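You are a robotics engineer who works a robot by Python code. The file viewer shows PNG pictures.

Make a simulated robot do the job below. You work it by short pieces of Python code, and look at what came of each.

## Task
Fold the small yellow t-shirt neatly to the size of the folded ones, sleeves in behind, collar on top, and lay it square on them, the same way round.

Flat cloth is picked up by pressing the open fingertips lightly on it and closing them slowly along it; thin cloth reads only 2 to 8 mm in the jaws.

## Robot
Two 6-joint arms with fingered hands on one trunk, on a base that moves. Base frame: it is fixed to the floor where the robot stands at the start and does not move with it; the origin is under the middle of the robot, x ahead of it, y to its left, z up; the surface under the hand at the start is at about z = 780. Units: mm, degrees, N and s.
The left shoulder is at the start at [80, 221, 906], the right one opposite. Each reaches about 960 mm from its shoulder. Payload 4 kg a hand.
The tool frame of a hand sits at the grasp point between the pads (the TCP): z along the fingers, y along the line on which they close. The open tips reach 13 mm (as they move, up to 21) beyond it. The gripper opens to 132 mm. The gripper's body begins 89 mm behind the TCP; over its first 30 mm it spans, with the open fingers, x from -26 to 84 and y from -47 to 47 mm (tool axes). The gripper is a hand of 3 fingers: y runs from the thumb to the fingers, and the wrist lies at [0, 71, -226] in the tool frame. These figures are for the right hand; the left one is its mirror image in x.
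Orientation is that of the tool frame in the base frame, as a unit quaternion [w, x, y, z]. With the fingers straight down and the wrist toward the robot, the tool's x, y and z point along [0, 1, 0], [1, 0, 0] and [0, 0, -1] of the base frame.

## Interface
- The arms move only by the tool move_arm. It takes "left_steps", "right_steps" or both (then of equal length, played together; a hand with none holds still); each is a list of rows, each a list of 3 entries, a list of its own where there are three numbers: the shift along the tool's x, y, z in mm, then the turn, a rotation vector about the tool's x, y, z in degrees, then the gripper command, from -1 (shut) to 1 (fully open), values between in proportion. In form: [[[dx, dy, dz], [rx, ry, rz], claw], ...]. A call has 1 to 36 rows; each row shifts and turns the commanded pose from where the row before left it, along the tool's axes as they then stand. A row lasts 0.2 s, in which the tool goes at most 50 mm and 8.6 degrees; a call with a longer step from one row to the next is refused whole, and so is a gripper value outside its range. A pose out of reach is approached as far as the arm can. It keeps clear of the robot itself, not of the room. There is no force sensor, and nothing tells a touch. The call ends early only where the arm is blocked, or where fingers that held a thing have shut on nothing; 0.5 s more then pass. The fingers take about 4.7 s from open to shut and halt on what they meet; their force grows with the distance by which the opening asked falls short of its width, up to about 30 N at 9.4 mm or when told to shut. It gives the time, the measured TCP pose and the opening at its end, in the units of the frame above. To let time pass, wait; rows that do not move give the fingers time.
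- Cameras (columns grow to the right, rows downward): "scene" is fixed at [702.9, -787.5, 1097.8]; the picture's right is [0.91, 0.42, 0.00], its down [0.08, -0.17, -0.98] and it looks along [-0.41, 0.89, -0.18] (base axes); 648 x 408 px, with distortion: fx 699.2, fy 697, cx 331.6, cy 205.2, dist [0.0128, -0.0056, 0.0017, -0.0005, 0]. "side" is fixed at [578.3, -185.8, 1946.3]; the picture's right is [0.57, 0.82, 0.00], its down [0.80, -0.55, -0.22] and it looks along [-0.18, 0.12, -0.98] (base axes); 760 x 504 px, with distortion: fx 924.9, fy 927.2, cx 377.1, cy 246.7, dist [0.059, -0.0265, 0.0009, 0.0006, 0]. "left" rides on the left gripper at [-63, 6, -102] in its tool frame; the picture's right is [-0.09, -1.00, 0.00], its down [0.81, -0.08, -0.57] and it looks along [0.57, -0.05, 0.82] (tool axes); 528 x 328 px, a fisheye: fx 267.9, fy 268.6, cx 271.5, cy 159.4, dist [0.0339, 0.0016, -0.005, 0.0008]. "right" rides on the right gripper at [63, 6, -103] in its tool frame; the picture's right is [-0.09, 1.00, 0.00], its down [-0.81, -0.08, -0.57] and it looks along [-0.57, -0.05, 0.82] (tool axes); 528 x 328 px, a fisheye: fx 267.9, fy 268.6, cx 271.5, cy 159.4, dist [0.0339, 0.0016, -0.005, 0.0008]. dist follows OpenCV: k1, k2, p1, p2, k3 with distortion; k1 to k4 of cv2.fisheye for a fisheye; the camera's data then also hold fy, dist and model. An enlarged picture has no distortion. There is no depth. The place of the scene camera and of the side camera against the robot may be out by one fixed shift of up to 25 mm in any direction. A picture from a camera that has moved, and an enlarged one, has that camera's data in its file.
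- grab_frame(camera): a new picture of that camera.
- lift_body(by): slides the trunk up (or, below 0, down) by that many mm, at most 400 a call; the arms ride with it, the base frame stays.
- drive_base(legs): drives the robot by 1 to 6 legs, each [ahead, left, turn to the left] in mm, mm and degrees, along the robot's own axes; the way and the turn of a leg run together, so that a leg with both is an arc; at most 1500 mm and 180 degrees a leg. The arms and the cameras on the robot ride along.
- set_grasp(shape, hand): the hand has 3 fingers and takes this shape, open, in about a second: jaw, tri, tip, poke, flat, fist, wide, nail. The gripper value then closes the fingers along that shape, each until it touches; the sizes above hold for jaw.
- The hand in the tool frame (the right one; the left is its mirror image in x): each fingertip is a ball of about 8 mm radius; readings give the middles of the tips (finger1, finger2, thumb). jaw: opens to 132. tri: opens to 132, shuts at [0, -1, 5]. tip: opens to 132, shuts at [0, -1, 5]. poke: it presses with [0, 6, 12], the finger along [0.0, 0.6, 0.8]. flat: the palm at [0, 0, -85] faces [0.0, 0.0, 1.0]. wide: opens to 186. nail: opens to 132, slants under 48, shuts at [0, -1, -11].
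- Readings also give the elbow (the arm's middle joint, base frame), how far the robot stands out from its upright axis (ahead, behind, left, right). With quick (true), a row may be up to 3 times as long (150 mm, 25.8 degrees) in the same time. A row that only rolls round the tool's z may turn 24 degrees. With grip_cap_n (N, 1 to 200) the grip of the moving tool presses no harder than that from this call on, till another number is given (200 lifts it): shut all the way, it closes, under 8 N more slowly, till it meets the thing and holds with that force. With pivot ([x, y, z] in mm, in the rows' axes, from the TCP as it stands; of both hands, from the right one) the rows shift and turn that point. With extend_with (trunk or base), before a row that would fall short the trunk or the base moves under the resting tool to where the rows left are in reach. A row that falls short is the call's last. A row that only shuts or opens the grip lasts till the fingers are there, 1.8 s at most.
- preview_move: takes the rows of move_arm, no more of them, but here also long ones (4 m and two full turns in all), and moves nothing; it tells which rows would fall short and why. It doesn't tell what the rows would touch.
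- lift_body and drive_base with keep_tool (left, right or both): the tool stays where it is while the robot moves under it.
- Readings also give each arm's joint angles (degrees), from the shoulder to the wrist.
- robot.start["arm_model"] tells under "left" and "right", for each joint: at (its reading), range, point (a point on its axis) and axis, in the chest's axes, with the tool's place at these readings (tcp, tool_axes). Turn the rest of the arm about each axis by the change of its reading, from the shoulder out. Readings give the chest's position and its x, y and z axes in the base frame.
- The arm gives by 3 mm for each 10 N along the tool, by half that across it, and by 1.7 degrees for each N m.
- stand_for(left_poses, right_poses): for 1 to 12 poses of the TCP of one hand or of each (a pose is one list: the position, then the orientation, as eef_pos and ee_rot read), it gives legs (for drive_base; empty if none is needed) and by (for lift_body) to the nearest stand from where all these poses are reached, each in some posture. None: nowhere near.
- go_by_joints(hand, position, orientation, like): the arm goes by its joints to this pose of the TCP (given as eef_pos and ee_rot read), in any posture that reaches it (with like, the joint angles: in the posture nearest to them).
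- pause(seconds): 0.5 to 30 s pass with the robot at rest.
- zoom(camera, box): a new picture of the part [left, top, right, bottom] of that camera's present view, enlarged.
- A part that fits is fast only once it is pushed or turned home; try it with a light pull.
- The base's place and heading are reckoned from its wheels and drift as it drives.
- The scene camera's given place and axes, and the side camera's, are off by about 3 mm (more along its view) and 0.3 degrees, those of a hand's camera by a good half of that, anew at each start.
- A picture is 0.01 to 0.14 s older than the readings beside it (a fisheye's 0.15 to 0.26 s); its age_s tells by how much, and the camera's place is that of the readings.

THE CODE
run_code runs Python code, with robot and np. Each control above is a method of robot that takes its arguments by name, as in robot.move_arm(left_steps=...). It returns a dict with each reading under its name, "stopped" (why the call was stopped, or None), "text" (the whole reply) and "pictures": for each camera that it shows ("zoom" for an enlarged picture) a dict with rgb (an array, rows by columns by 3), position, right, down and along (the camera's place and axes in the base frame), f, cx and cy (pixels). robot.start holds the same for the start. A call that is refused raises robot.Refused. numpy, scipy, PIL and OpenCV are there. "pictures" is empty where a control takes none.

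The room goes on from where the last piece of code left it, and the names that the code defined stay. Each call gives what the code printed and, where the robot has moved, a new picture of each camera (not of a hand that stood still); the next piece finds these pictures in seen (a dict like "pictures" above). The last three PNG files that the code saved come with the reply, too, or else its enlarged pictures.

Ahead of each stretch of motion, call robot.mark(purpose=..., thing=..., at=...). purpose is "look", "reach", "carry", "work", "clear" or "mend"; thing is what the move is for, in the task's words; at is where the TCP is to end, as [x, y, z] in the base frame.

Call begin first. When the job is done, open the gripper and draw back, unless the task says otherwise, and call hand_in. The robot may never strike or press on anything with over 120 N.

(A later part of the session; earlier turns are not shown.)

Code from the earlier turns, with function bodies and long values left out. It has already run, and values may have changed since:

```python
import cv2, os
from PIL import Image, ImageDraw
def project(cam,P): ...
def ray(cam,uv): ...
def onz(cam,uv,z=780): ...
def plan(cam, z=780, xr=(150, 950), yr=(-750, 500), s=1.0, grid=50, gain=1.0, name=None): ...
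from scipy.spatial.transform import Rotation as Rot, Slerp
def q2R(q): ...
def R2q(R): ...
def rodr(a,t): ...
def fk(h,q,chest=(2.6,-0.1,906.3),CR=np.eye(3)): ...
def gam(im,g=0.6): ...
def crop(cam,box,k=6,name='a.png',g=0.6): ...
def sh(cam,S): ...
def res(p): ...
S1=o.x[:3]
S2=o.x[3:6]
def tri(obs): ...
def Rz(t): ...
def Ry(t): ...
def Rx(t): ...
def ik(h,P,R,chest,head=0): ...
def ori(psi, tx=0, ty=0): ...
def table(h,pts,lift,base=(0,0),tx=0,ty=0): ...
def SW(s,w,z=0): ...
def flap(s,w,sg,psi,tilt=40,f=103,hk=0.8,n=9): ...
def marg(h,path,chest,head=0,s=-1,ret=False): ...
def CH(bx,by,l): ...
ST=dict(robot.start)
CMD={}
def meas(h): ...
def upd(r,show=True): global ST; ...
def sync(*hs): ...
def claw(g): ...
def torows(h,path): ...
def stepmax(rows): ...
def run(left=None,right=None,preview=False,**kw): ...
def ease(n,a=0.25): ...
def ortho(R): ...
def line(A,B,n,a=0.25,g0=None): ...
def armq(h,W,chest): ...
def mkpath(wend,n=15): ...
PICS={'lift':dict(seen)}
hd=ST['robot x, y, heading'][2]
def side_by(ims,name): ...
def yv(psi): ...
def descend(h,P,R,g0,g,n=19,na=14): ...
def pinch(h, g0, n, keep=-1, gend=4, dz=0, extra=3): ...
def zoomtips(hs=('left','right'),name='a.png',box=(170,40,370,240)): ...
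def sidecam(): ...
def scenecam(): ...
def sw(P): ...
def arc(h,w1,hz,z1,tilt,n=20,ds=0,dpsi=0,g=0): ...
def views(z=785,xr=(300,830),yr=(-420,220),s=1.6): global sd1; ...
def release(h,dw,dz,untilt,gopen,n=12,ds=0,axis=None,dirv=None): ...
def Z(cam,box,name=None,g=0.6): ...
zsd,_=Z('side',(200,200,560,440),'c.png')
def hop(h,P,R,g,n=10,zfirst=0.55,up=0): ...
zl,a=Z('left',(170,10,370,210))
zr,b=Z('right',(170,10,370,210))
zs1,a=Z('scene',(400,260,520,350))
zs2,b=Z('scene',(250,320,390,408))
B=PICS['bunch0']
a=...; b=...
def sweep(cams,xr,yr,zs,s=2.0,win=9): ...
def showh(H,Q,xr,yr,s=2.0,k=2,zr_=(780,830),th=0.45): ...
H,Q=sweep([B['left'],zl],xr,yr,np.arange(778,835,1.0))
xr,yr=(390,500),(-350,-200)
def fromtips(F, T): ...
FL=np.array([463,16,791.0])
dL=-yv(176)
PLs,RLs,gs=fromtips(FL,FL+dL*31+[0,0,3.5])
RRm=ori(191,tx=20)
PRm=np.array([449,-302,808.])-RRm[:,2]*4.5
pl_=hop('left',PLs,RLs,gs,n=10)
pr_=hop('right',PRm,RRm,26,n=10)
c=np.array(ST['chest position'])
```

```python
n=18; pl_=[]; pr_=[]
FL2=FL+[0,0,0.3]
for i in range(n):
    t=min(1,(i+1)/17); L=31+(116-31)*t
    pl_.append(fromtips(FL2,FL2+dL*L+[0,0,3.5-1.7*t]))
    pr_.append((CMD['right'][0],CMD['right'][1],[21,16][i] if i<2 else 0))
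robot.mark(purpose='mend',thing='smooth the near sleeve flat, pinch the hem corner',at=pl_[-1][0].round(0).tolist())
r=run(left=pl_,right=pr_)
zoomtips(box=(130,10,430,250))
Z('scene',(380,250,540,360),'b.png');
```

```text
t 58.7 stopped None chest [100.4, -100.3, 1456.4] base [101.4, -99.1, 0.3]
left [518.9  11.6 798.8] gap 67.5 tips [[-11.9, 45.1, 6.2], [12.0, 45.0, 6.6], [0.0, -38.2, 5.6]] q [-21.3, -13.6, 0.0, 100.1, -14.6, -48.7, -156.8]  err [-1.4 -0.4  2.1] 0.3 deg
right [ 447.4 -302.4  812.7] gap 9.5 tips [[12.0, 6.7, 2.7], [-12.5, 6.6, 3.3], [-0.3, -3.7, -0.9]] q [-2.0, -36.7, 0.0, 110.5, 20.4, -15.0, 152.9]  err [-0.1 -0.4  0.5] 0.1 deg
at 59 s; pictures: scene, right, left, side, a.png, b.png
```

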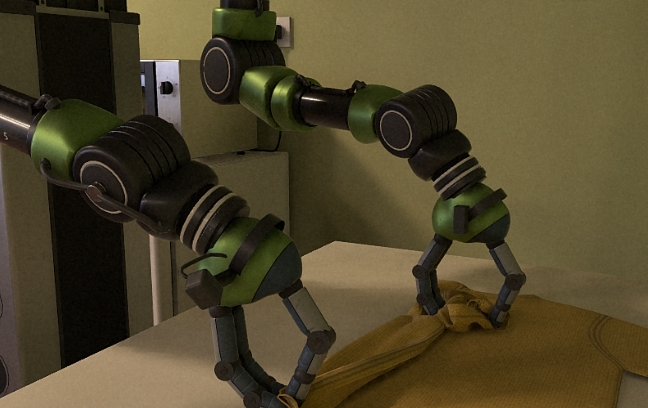

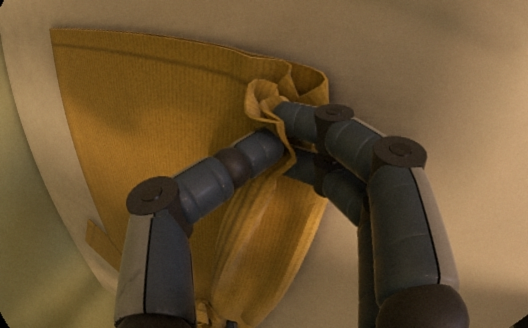

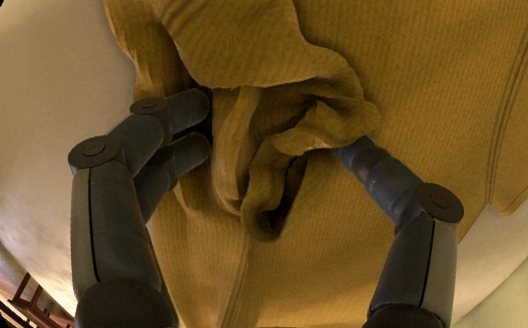

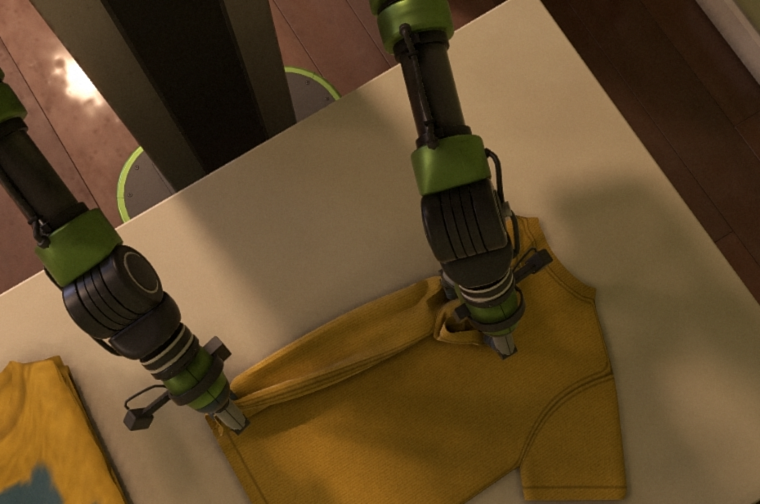

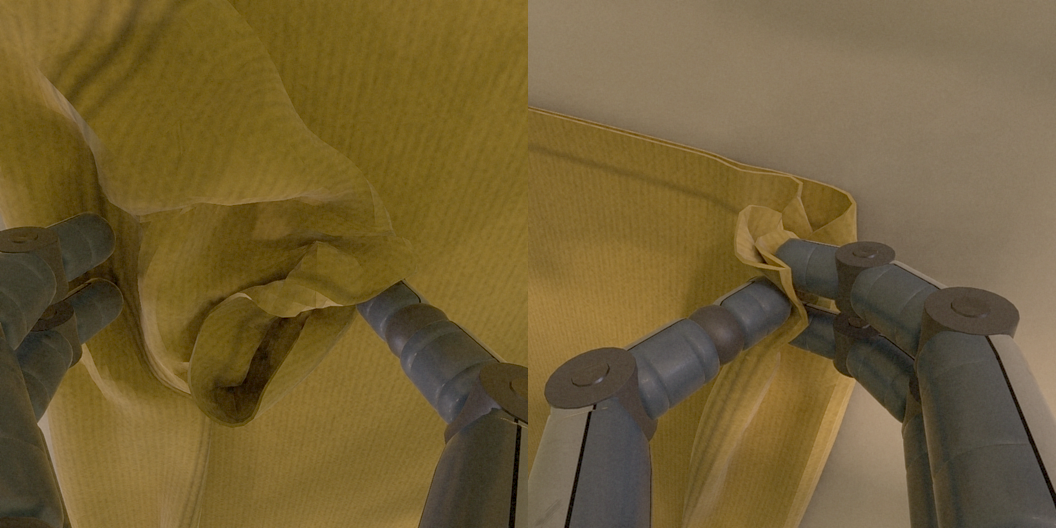

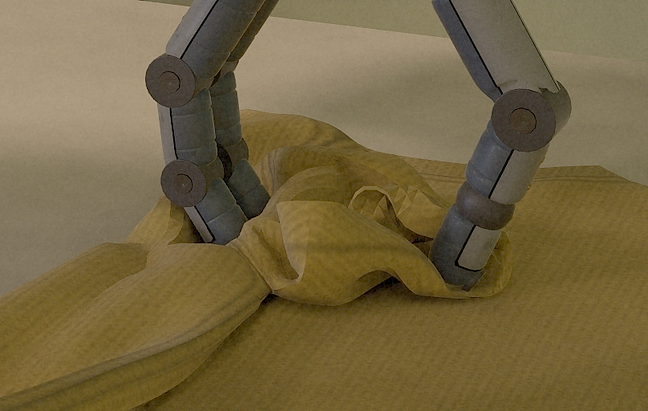

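```python
PICS['m1']=dict(L=robot.grab_frame(camera='left')['pictures']['left'])
sync('left')
robot.mark(purpose='mend',thing='near cuff of the small yellow t-shirt',at=[520,15,865])
r=run(left=hop('left',[520,15,865],ori(180,tx=0),50,n=6))
zl,a=Z('left',(150,0,390,240)); a.save('a.png')
zs1,a=Z('scene',(380,250,540,360),'b.png')
sd1=sidecam(); plan(sd1,z=790,xr=(380,620),yr=(-360,180),s=2.2,grid=20,gain=1.6,name='c.png');
```

```text
t 61.0 stopped None chest [101.0, -100.3, 1456.4] base [101.4, -99.1, 0.3]
left [520.1  15.3 863.9] gap 50.2 tips [[-12.7, 32.9, 5.2], [12.2, 33.2, 5.3], [-0.4, -34.2, 3.9]] q [-21.9, -14.3, 0.0, 111.5, -16.1, -59.9, -155.4]  err [ 0.1  0.3 -1.1] 0.6 deg
right [ 447.7 -302.4  812.7] gap 9.5 tips [[12.0, 6.7, 2.7], [-12.5, 6.6, 3.3], [-0.3, -3.7, -0.9]] q [-2.0, -36.7, 0.0, 110.5, 20.4, -15.0, 152.9]  err [ 0.2 -0.4  0.5] 0.1 deg
at 61 s; pictures: scene, left, side, a.png, b.png, c.png
```

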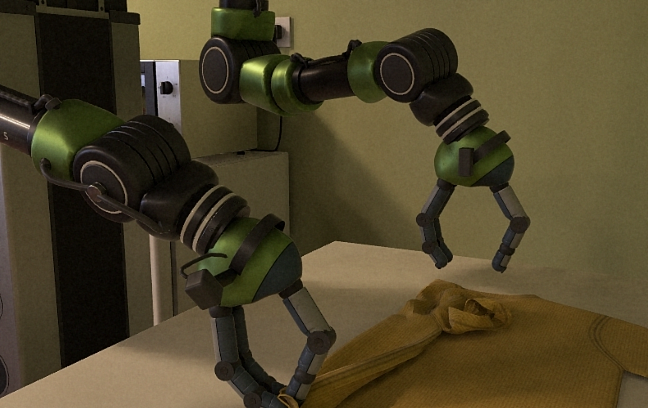

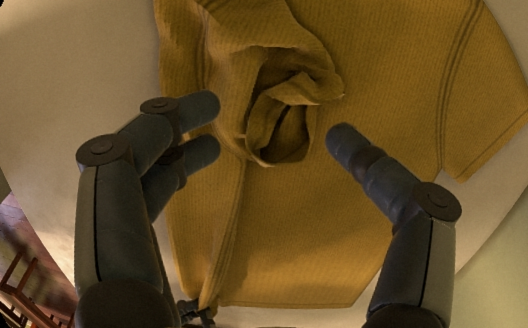

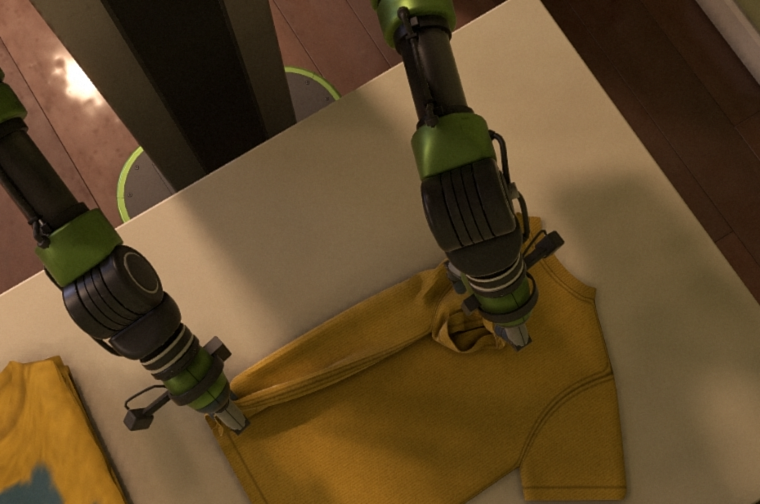

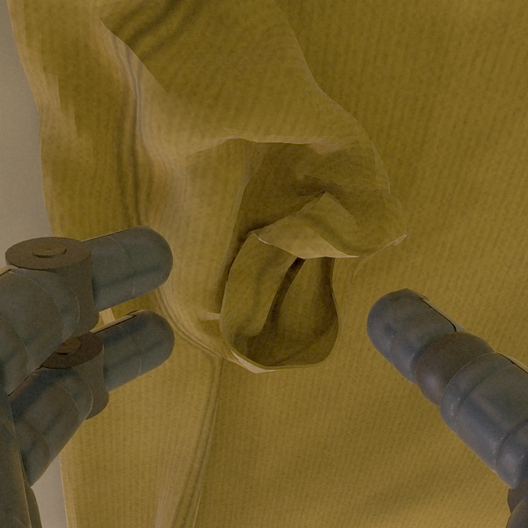

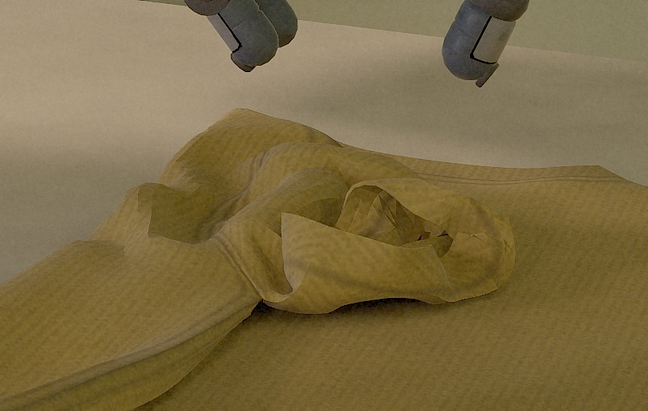

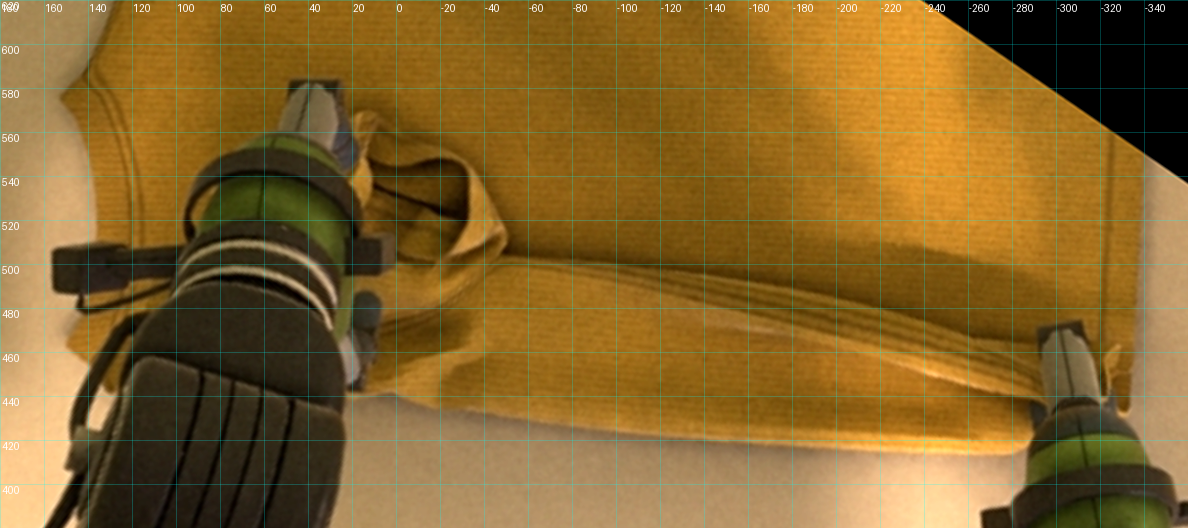

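```python
zsc=sh(zs1,S1)
zsd,I=Z('side',(420,270,540,370)); zsd=sh(zsd,S2)
zl2,I2=Z('left',(230,50,360,180))
side_by([I,I2],'a.png')
for n,a,b in (('lowcorner',(282,212),(255,372)),('arch start',(355,186),(255,232)),('arch top',(415,180),(327,194)),('arch rim',(420,212),(360,257)),('tip',(512,240),(405,236)),('far rim',(440,255),(338,320))):
    print(n,tri([(zsc,a),(zl,b)]))
xr,yr=(440,590),(-70,110)
plan(zl,z=802,xr=xr,yr=yr,s=4,grid=20,gain=1.6,name='b.png');
```

```text
lowcorner (array([514.3, -33.7, 816.6]), [np.float64(4.9), np.float64(4.9)])
arch start (array([516.9,  20.6, 810.1]), [np.float64(1.8), np.float64(1.8)])
arch top (array([536. ,  34.4, 810.4]), [np.float64(0.8), np.float64(0.8)])
arch rim (array([546.9,  12.7, 808.1]), [np.float64(5.0), np.float64(5.0)])
tip (array([569.2,  19.4, 799.4]), [np.float64(0.8), np.float64(0.8)])
far rim (array([551.9, -14.3, 803. ]), [np.float64(2.3), np.float64(2.3)])
at 61 s; pictures: a.png, b.png
```

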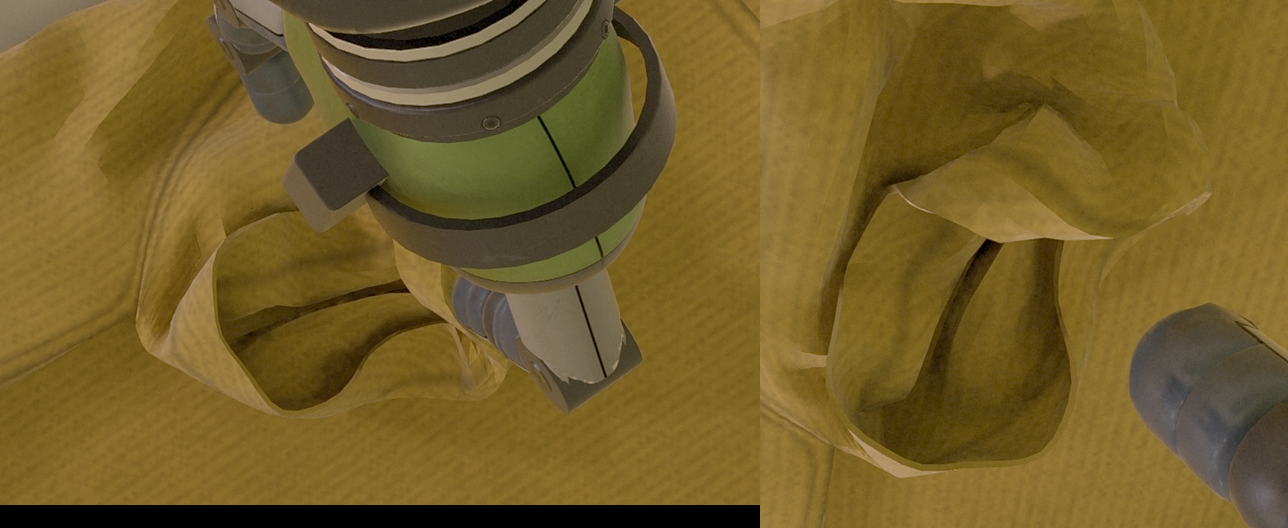

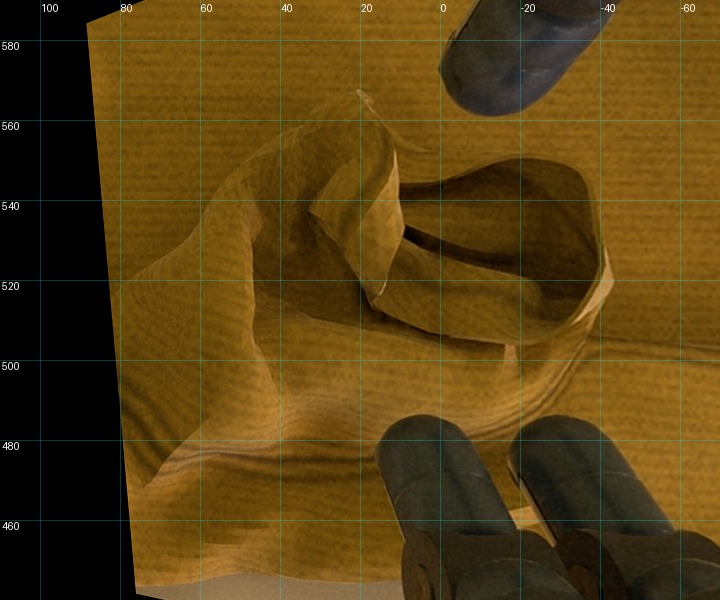

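```python
T=np.array([565,-4,795.5]); F=np.array([491,-5,806.])
Pg,Rg,gg=fromtips(F,T); print(Pg,gg,Rg[:,2].round(2))
pl_=hop('left',Pg,Rg,gg,n=8)
k=12
for i in range(k):
    t=(i+1)/k; g=gg+(4-gg)*t
    pl_.append((Pg-Rg[:,1]*(gg-g)/2+[0,0,1.5*t],Rg,g if g>=13 else 0))
pl_+= [pl_[-1]]*3
robot.mark(purpose='mend',thing='pinch the rim of the near cuff',at=pl_[-1][0].round(0).tolist())
r=run(left=pl_)
zoomtips(hs=('left',),box=(150,10,390,250))
Z('scene',(380,250,540,360),'b.png');
```

```text
[528.2  -4.5 805.3] 58.34790966976936 [-0.1 -0.  -1. ]
t 66.0 stopped None chest [101.3, -100.4, 1456.4] base [101.4, -99.1, 0.3]
left [555.   -3.5 801.3] gap 4.9 tips [[-12.0, 3.1, 1.8], [11.9, 5.2, 2.7], [-0.2, 0.8, -2.0]] q [-20.6, -2.9, 0.0, 91.7, -12.8, -59.5, -155.4]  err [-0.   0.6 -1.3] 0.6 deg
right [ 447.9 -302.5  812.6] gap 9.5 tips [[12.0, 6.7, 2.7], [-12.5, 6.6, 3.3], [-0.3, -3.7, -0.9]] q [-2.0, -36.7, 0.0, 110.5, 20.4, -15.0, 152.9]  err [ 0.4 -0.5  0.4] 0.1 deg
at 66 s; pictures: scene, left, side, a.png, b.png
```

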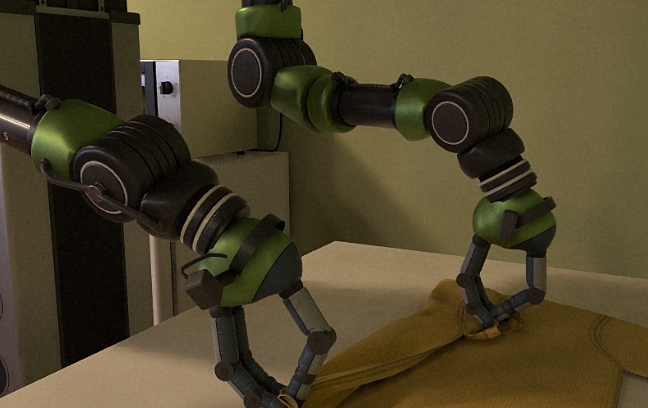

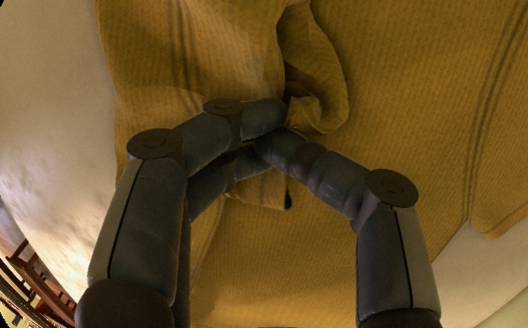

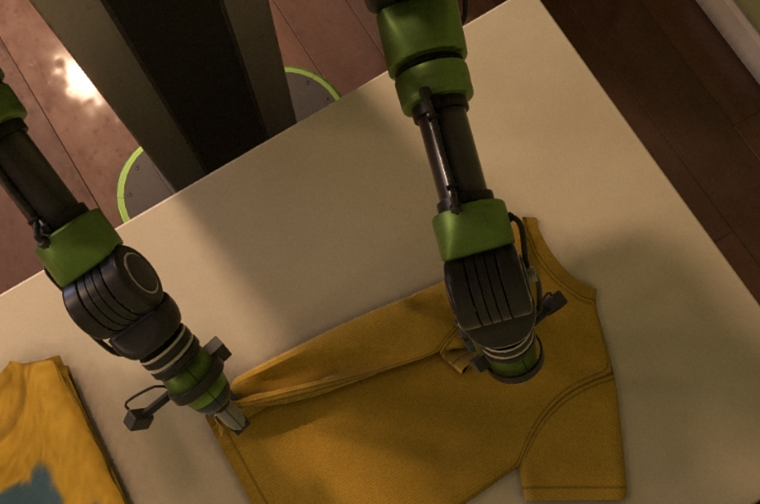

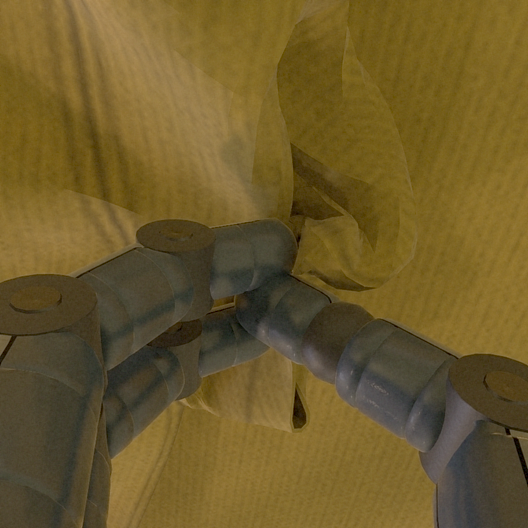

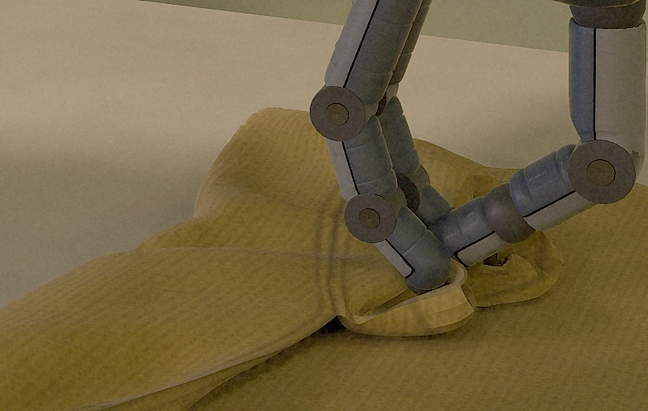

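```python
def polar(h,r1,a1,R1,n,s1=None,f=-103,sg=-1,zb=784,g=0):
    # swing about the fold line; angle 0 = outward, 180 = laid in
    P0_,R0=CMD[h]; s0,w0=sw(P0_); d=sg*(w0-f); z=P0_[2]-zb; r0=np.hypot(d,z); a0=np.degrees(np.arctan2(z,d))
    sl=Slerp([0,1],Rot.from_matrix([R0,R1])); s1=s0 if s1 is None else s1; out=[]
    for t in ease(n,0.3):
        kr=1-(1-t)**2; r=r0+(r1-r0)*kr; a=np.radians(a0+(a1-a0)*t)
        out.append((SW(s0+(s1-s0)*t,f+sg*r*np.cos(a),zb+r*np.sin(a)),sl(min(t,1)).as_matrix(),g))
    return out
print(sw(CMD['left'][0]),sw(CMD['right'][0]))
pl_=polar('left',122,65,ori(184,tx=5),14,s1=338); pr_=polar('right',74,62,ori(191,tx=12),14,s1=26)
c=np.array(ST['chest position'])
for h,p in (('left',pl_),('right',pr_)): print(marg(h,[x[:2] for x in p],c,hd),stepmax(torows(h,p)),p[-1][0])
robot.mark(purpose='mend',thing='raise the near side of the small yellow t-shirt to lay it again',at=pl_[-1][0].round(0).tolist())
r=run(left=pl_,right=pr_)
views(); zoomtips(name='c.png',box=(150,0,390,240))
```

```text
[335.9  37.8] [ 33.5 -56.1]
16.4382318604427 (np.float64(25.7), np.float64(1.4)) [362.9   6.7 894.6]
12.403883964770984 (np.float64(11.3), np.float64(0.8)) [ 365.6 -305.8  849.3]
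t 70.1 stopped None chest [100.0, -99.8, 1456.4] base [101.4, -99.1, 0.3]
left [363.4   6.5 892.6] gap 3.5 tips [[-12.5, 1.8, 1.8], [11.9, 5.2, 2.7], [-0.2, 0.8, -2.0]] q [-52.0, -36.3, 0.0, 129.2, -38.7, -68.7, -117.5]  err [ 0.5 -0.2 -2. ] 0.1 deg
right [ 365.5 -305.8  849.6] gap 9.2 tips [[12.0, 6.7, 2.7], [-12.5, 6.6, 3.3], [-0.3, -3.7, -0.9]] q [-0.8, -47.8, 0.0, 123.6, 14.9, -25.1, 158.6]  err [-0.1 -0.   0.3] 0.1 deg
at 70 s; pictures: scene, right, left, side, a.png, b.png, c.png
```

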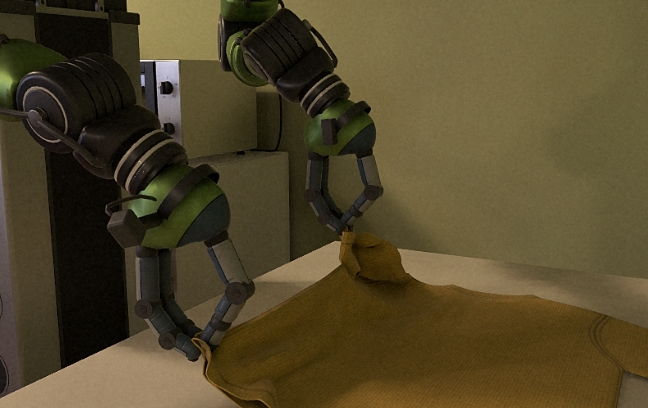

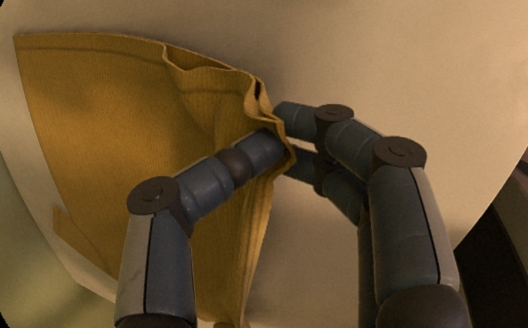

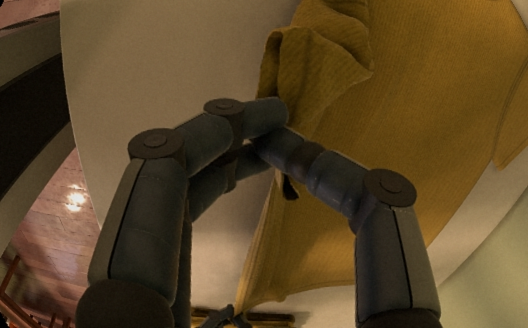

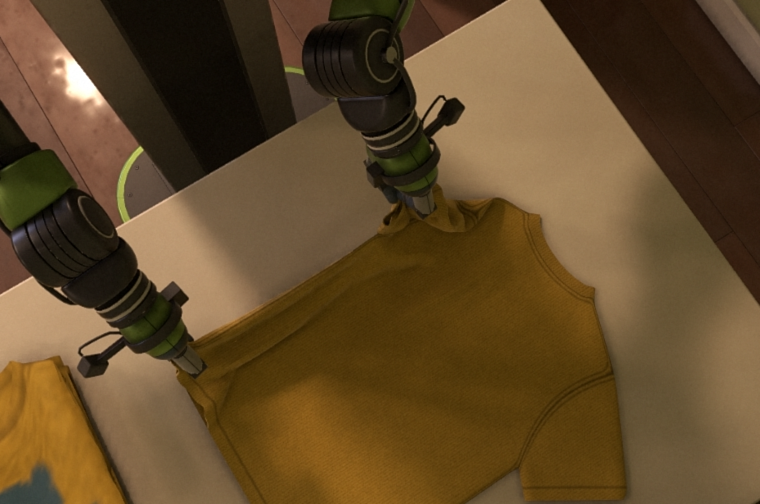

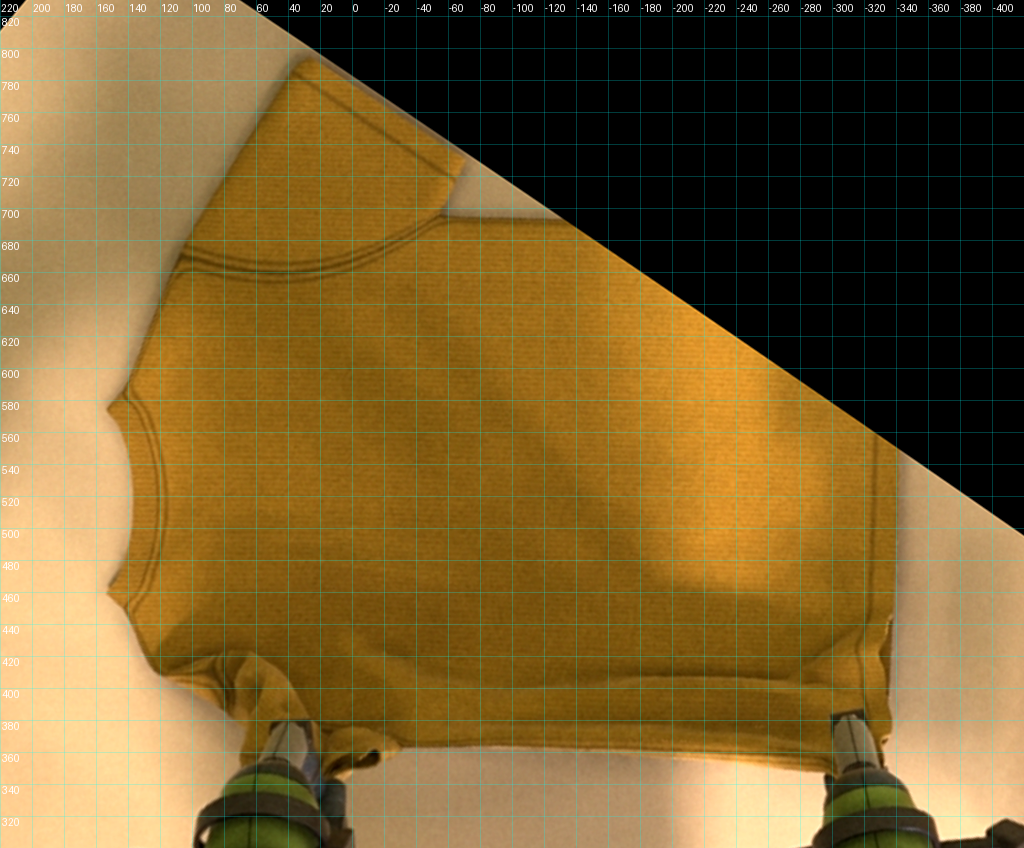

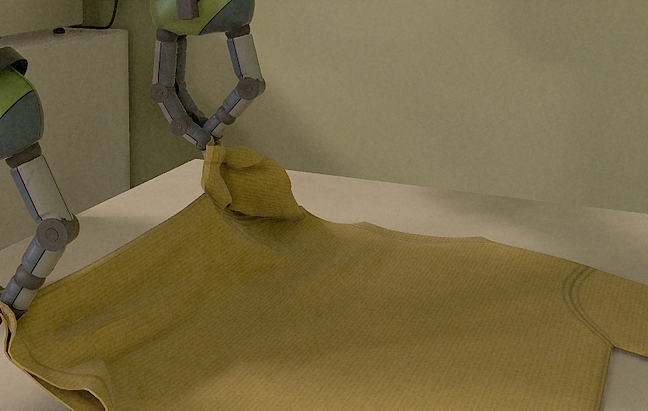

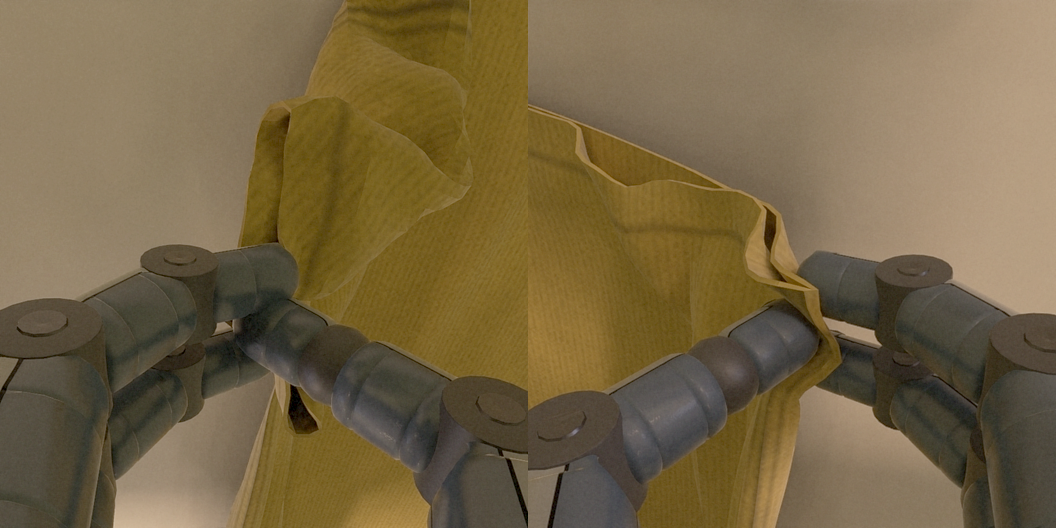

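```python
C0=np.array([500.,-339.,0])
pl_=polar('left',113,166,ori(184,tx=-36),16,s1=338); pr_=polar('right',66,160,ori(197,tx=-34),16,s1=24)
for h,p in (('left',pl_),('right',pr_)): print(marg(h,[x[:2] for x in p],c,hd),stepmax(torows(h,p)),p[-1][0],sw(p[-1][0]))
robot.mark(purpose='work',thing='fold the near side and sleeve of the small yellow t-shirt in',at=pl_[-1][0].round(0).tolist())
r=run(left=pl_,right=pr_)
views(); zoomtips(name='c.png',box=(130,0,390,260))
```

```text
12.36313004227219 (np.float64(18.3), np.float64(3.7)) [522.   -1.6 811.3] [338.    6.6]
8.44363242507464 (np.float64(10.5), np.float64(4.1)) [ 460.2 -313.2  806.6] [ 24. -41.]
t 74.9 stopped None chest [102.9, -100.4, 1456.4] base [101.4, -99.1, 0.3]
left [522.1  -2.  809.7] gap 3.5 tips [[-12.5, 1.8, 1.8], [11.9, 5.2, 2.7], [-0.2, 0.8, -2.0]] q [-17.4, 8.8, 0.0, 78.0, -3.8, -83.5, -159.5]  err [ 0.1 -0.4 -1.6] 0.4 deg
right [ 461.3 -313.2  806.4] gap 8.9 tips [[12.0, 6.7, 2.7], [-12.5, 6.6, 3.3], [-0.3, -3.7, -0.9]] q [2.3, -4.8, 0.0, 93.2, 11.1, -83.9, 163.3]  err [ 1.1 -0.  -0.2] 0.3 deg
at 75 s; pictures: scene, right, left, side, a.png, b.png, c.png
```

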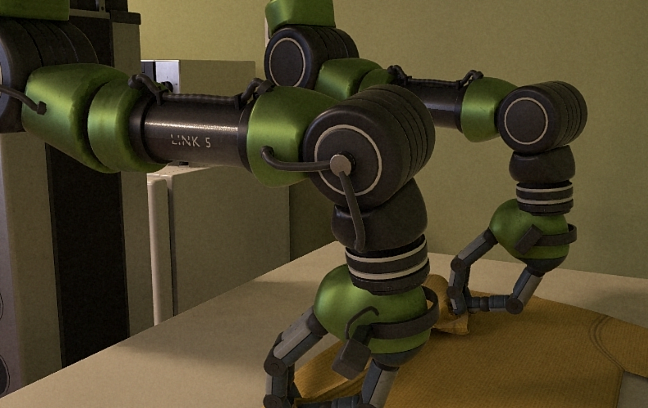

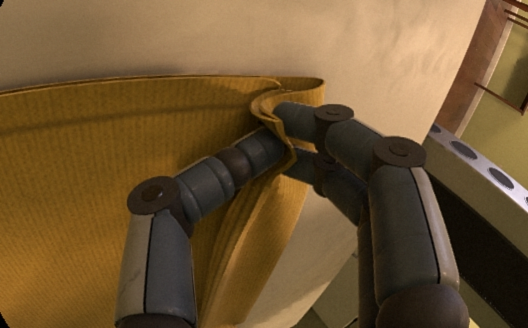

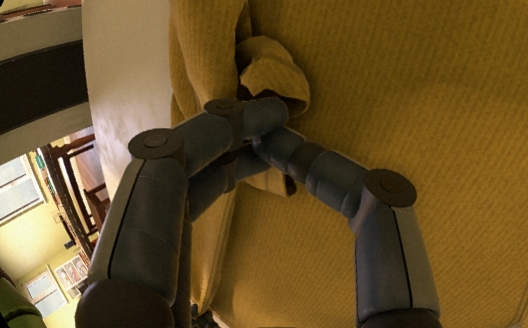

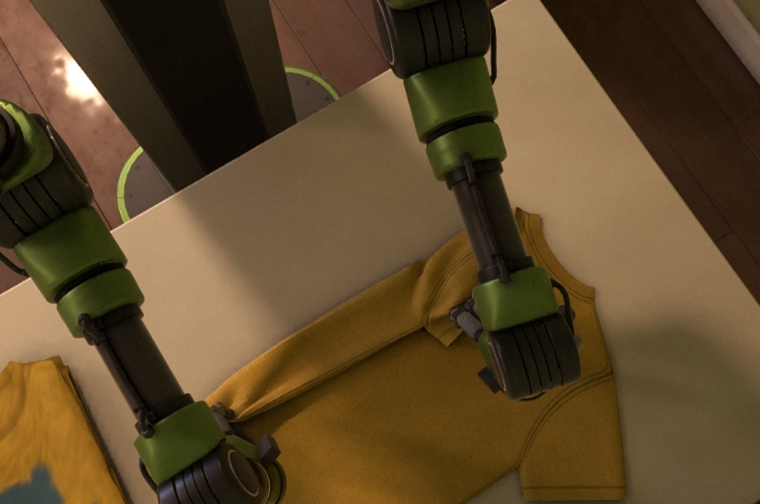

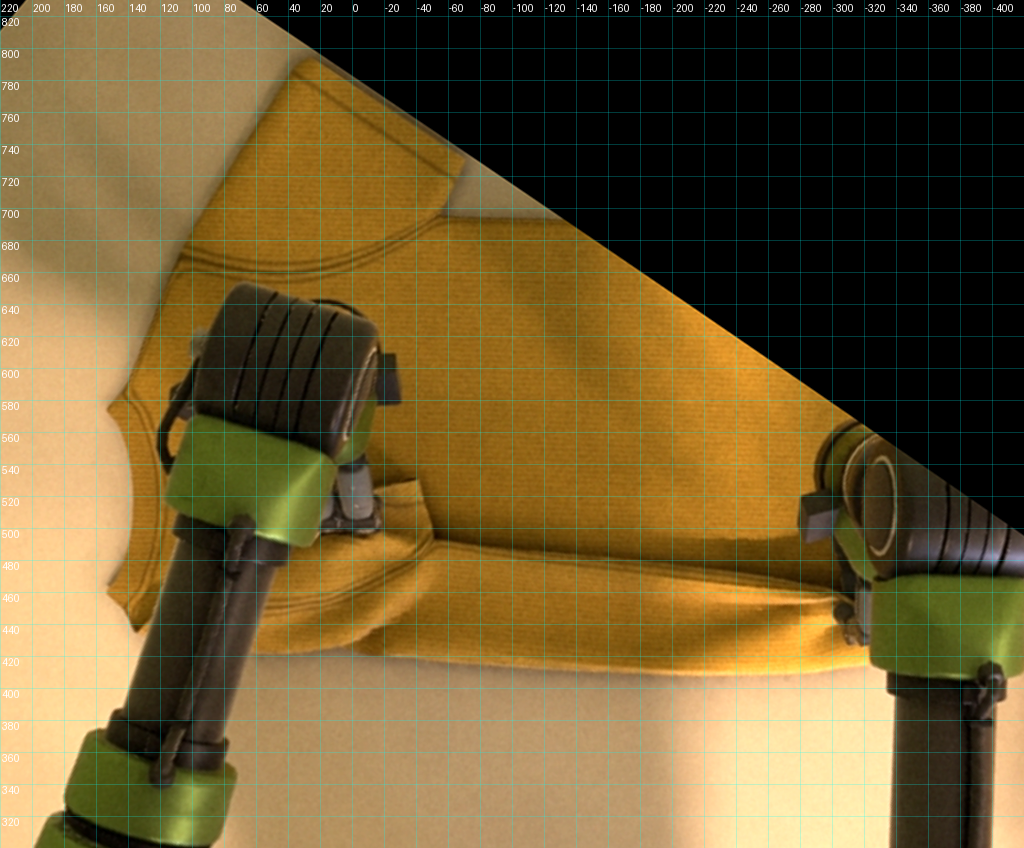

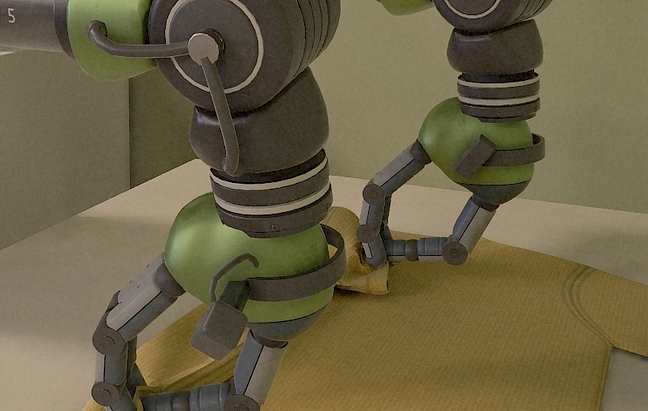

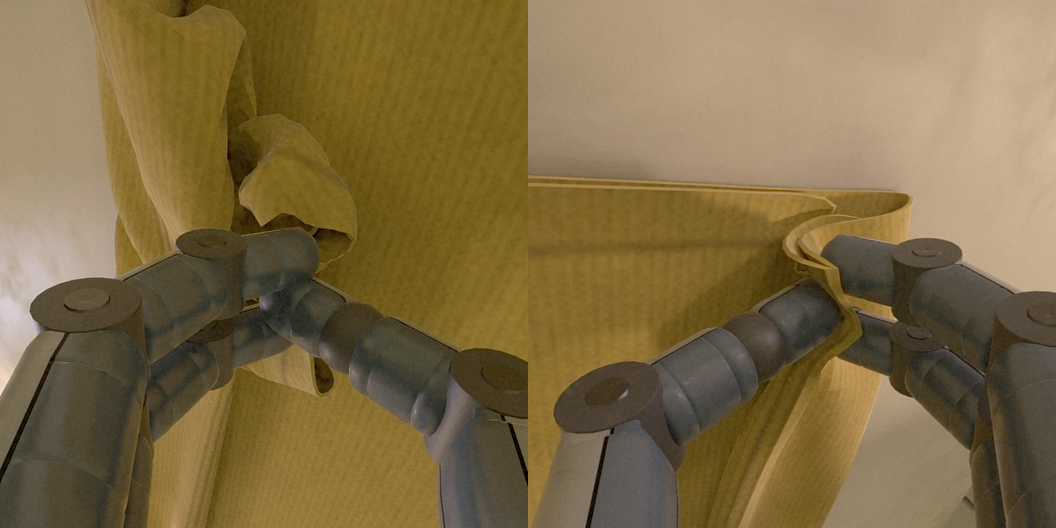

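```python
def letgo(h,low,g,Pend,Rend,nopen=6,n=8):
    # open with the lower side (low=-1 thumb, +1 fingers) sliding level, then lift away
    P0_,R0=CMD[h]; out=[]; y=R0[:,1]
    for i in range(nopen):
        t=(i+1)/nopen; out.append((P0_+np.array([0,0,abs(y[2])*g/2*t*0.9]),R0,g))
    P1=out[-1][0]; sl=Slerp([0,1],Rot.from_matrix([R0,Rend])); back=-R0[:,2]
    Pend=np.array(Pend,float); Pm=P1+back*45
    for t in ease(n,0.3):
        out.append(((1-t)**2*P1+2*t*(1-t)*Pm+t*t*Pend,sl(min(t,1)).as_matrix(),g))
    return out
pl_=letgo('left',-1,26,[570,15,880],ori(186,tx=-12)); pr_=letgo('right',-1,26,[520,-315,870],ori(197,tx=-12))
robot.mark(purpose='clear',thing='near side of the small yellow t-shirt',at=pl_[-1][0].round(0).tolist())
r=run(left=pl_,right=pr_)
views(); zoomtips(name='c.png',box=(130,0,410,280))
```

```text
t 78.0 stopped None chest [102.5, -100.4, 1456.4] base [101.4, -99.1, 0.3]
left [569.7  14.7 878.5] gap 27.3 tips [[-11.8, 20.6, 4.9], [11.5, 21.2, 5.4], [0.5, -22.3, 3.8]] q [-17.5, 0.2, 0.0, 101.6, -12.2, -75.8, -157.0]  err [-0.3 -0.3 -1.5] 0.5 deg
right [ 520.7 -315.   870.1] gap 26.7 tips [[12.4, 20.9, 5.4], [-12.3, 20.2, 4.6], [-0.3, -22.0, 4.0]] q [2.7, -9.4, 0.0, 110.0, 12.3, -74.6, 161.0]  err [0.7 0.  0.1] 0.2 deg
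at 78 s; pictures: scene, right, left, side, a.png, b.png, c.png
```

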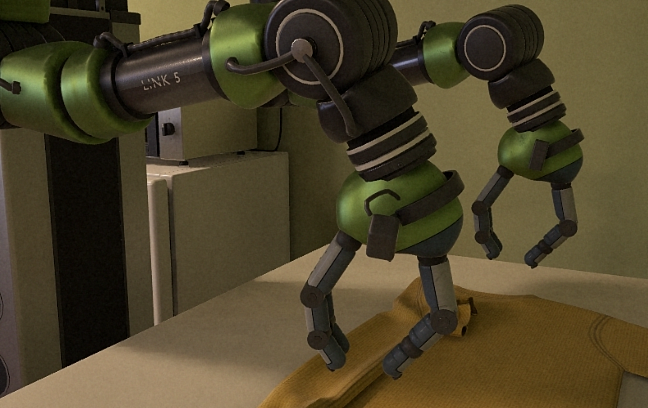

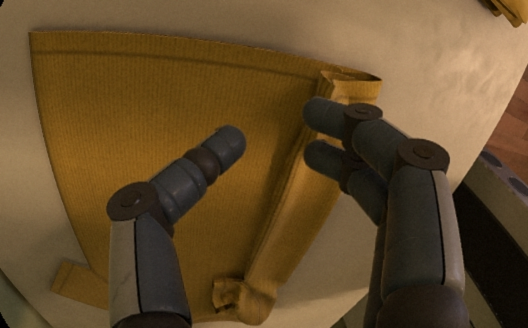

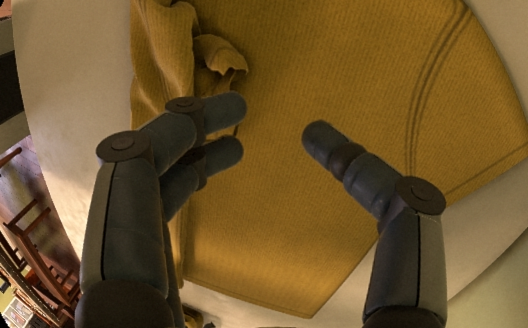

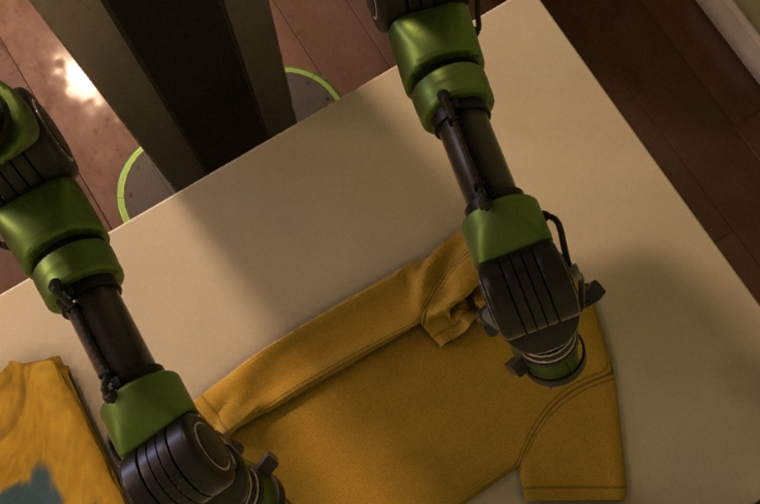

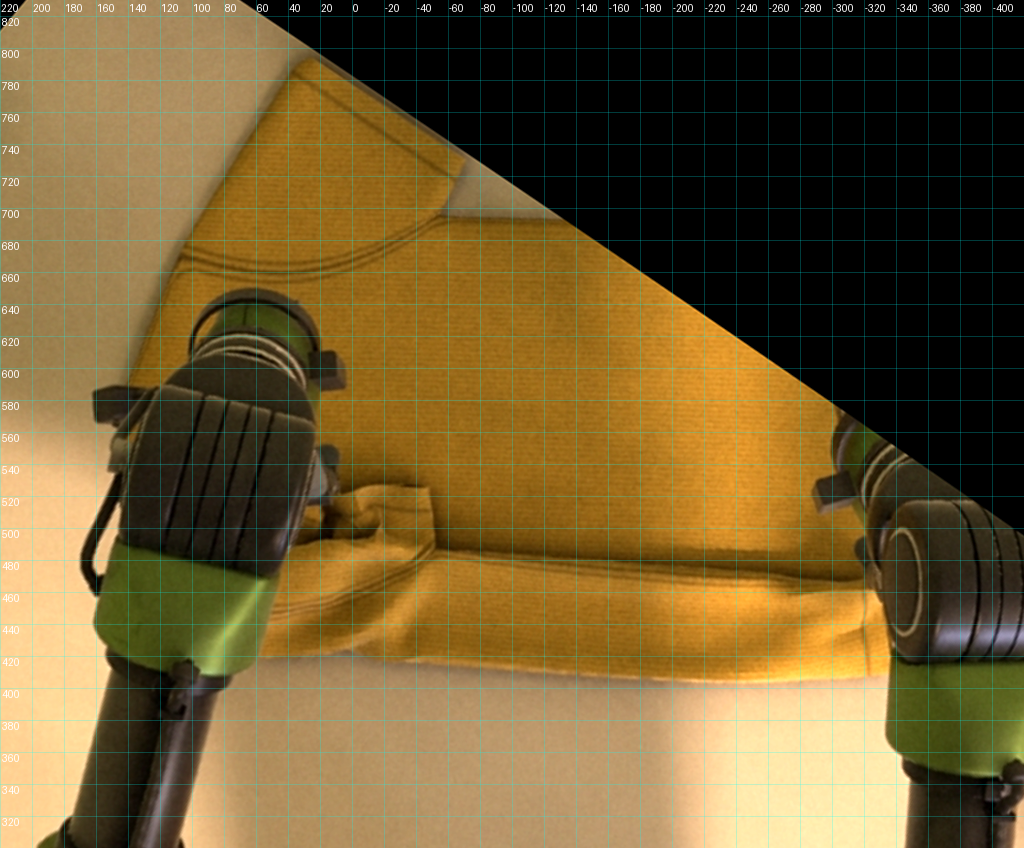

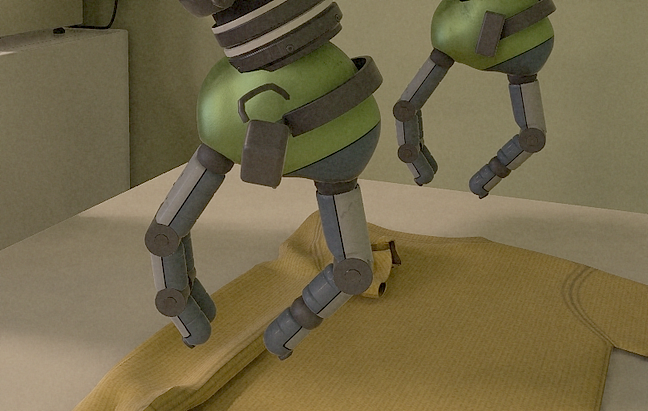

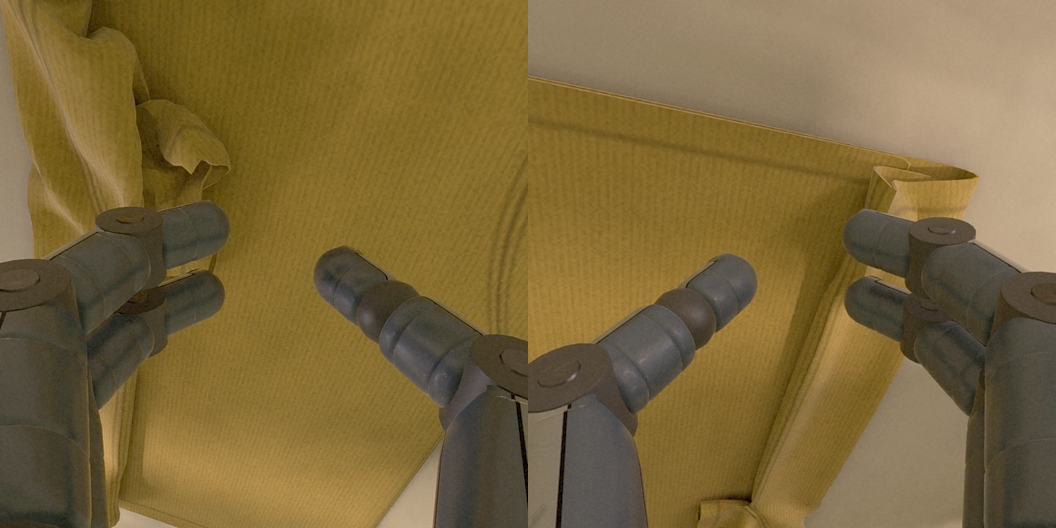

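```python
zl,a=Z('left',(140,0,290,150)); zs1,b=Z('scene',(400,260,500,345)); zsc=sh(zs1,S1); side_by([a,b],'a.png')
zr,b=Z('right',(190,250,300,328),'b.png')
plan(zl,z=800,xr=(420,580),yr=(-40,150),s=4,grid=20,gain=1.6,name='c.png');
```

```text
at 78 s; pictures: a.png, b.png, c.png
```

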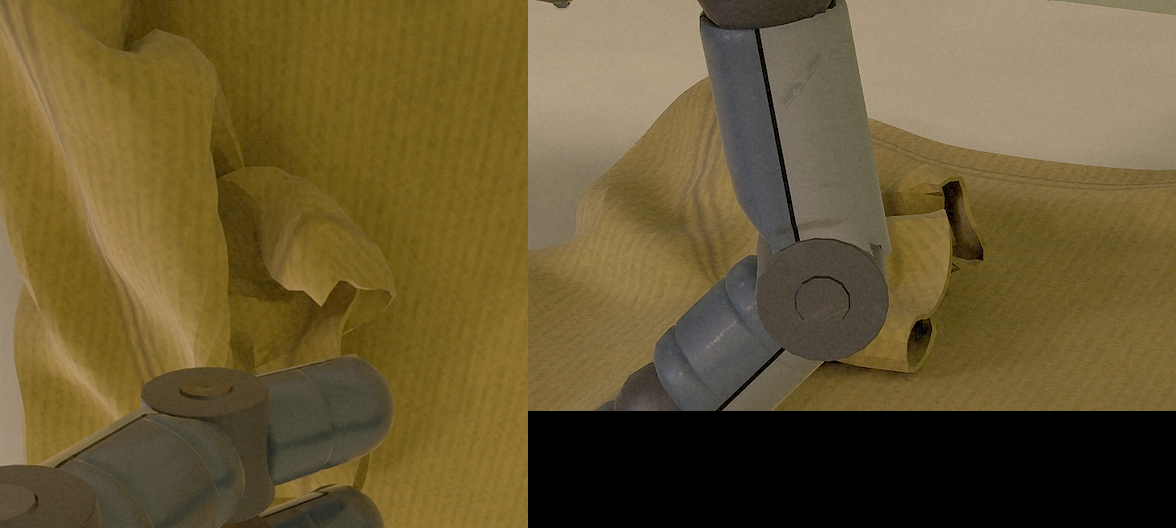

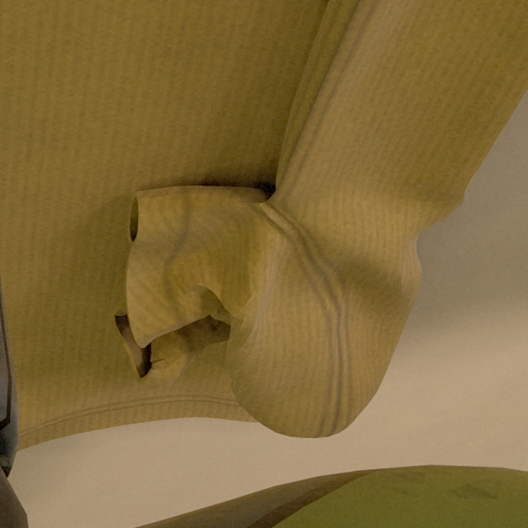

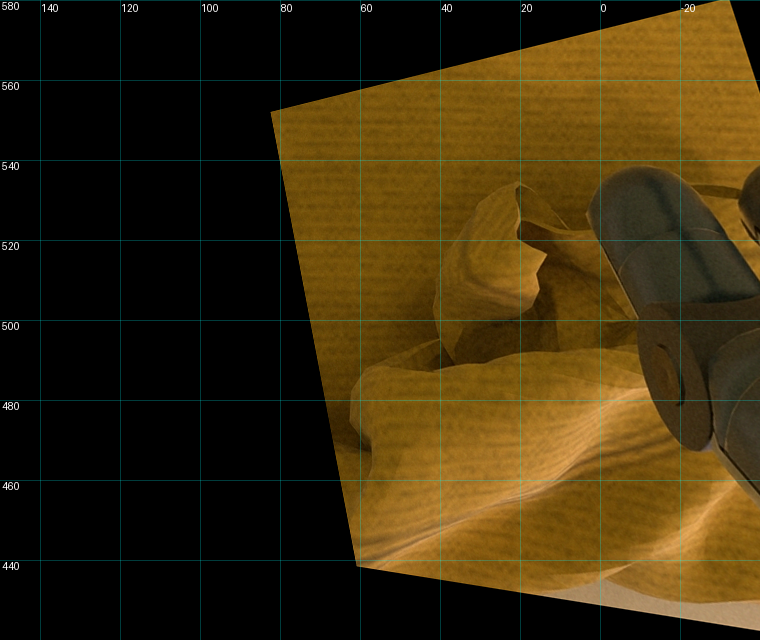

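```python
print(tri([(zsc,(424,180)),(zl,(322,305)),(zr,(141,378))]))
print(tri([(zsc,(453,259)),(zl,(392,292)),(zr,(115,316))]))
print(tri([(zsc,(395,168)),(zl,(275,280))]))
print('mid cuff',tri([(zsc,(417,211)),(zr,(141,346))]))
print('low',tri([(zsc,(388,372)),(zr,(137,191))]))
print('dome',tri([(zsc,(185,75)),(zr,(320,437))]))
```

```text
(array([521.7,  18.7, 814.3]), [np.float64(0.4), np.float64(0.1), np.float64(0.3)])
(array([530.5,  19.2, 794.2]), [np.float64(0.6), np.float64(1.8), np.float64(1.3)])
(array([512.4,  22.3, 815.9]), [np.float64(1.5), np.float64(1.5)])
mid cuff (array([521.9,  12.3, 807.8]), [np.float64(0.5), np.float64(0.5)])
low (array([526.2, -32.1, 781.4]), [np.float64(1.2), np.float64(1.2)])
dome (array([481.1, -48.8, 857.5]), [np.float64(2.8), np.float64(2.8)])
at 78 s; pictures: none, as the robot has not moved
```

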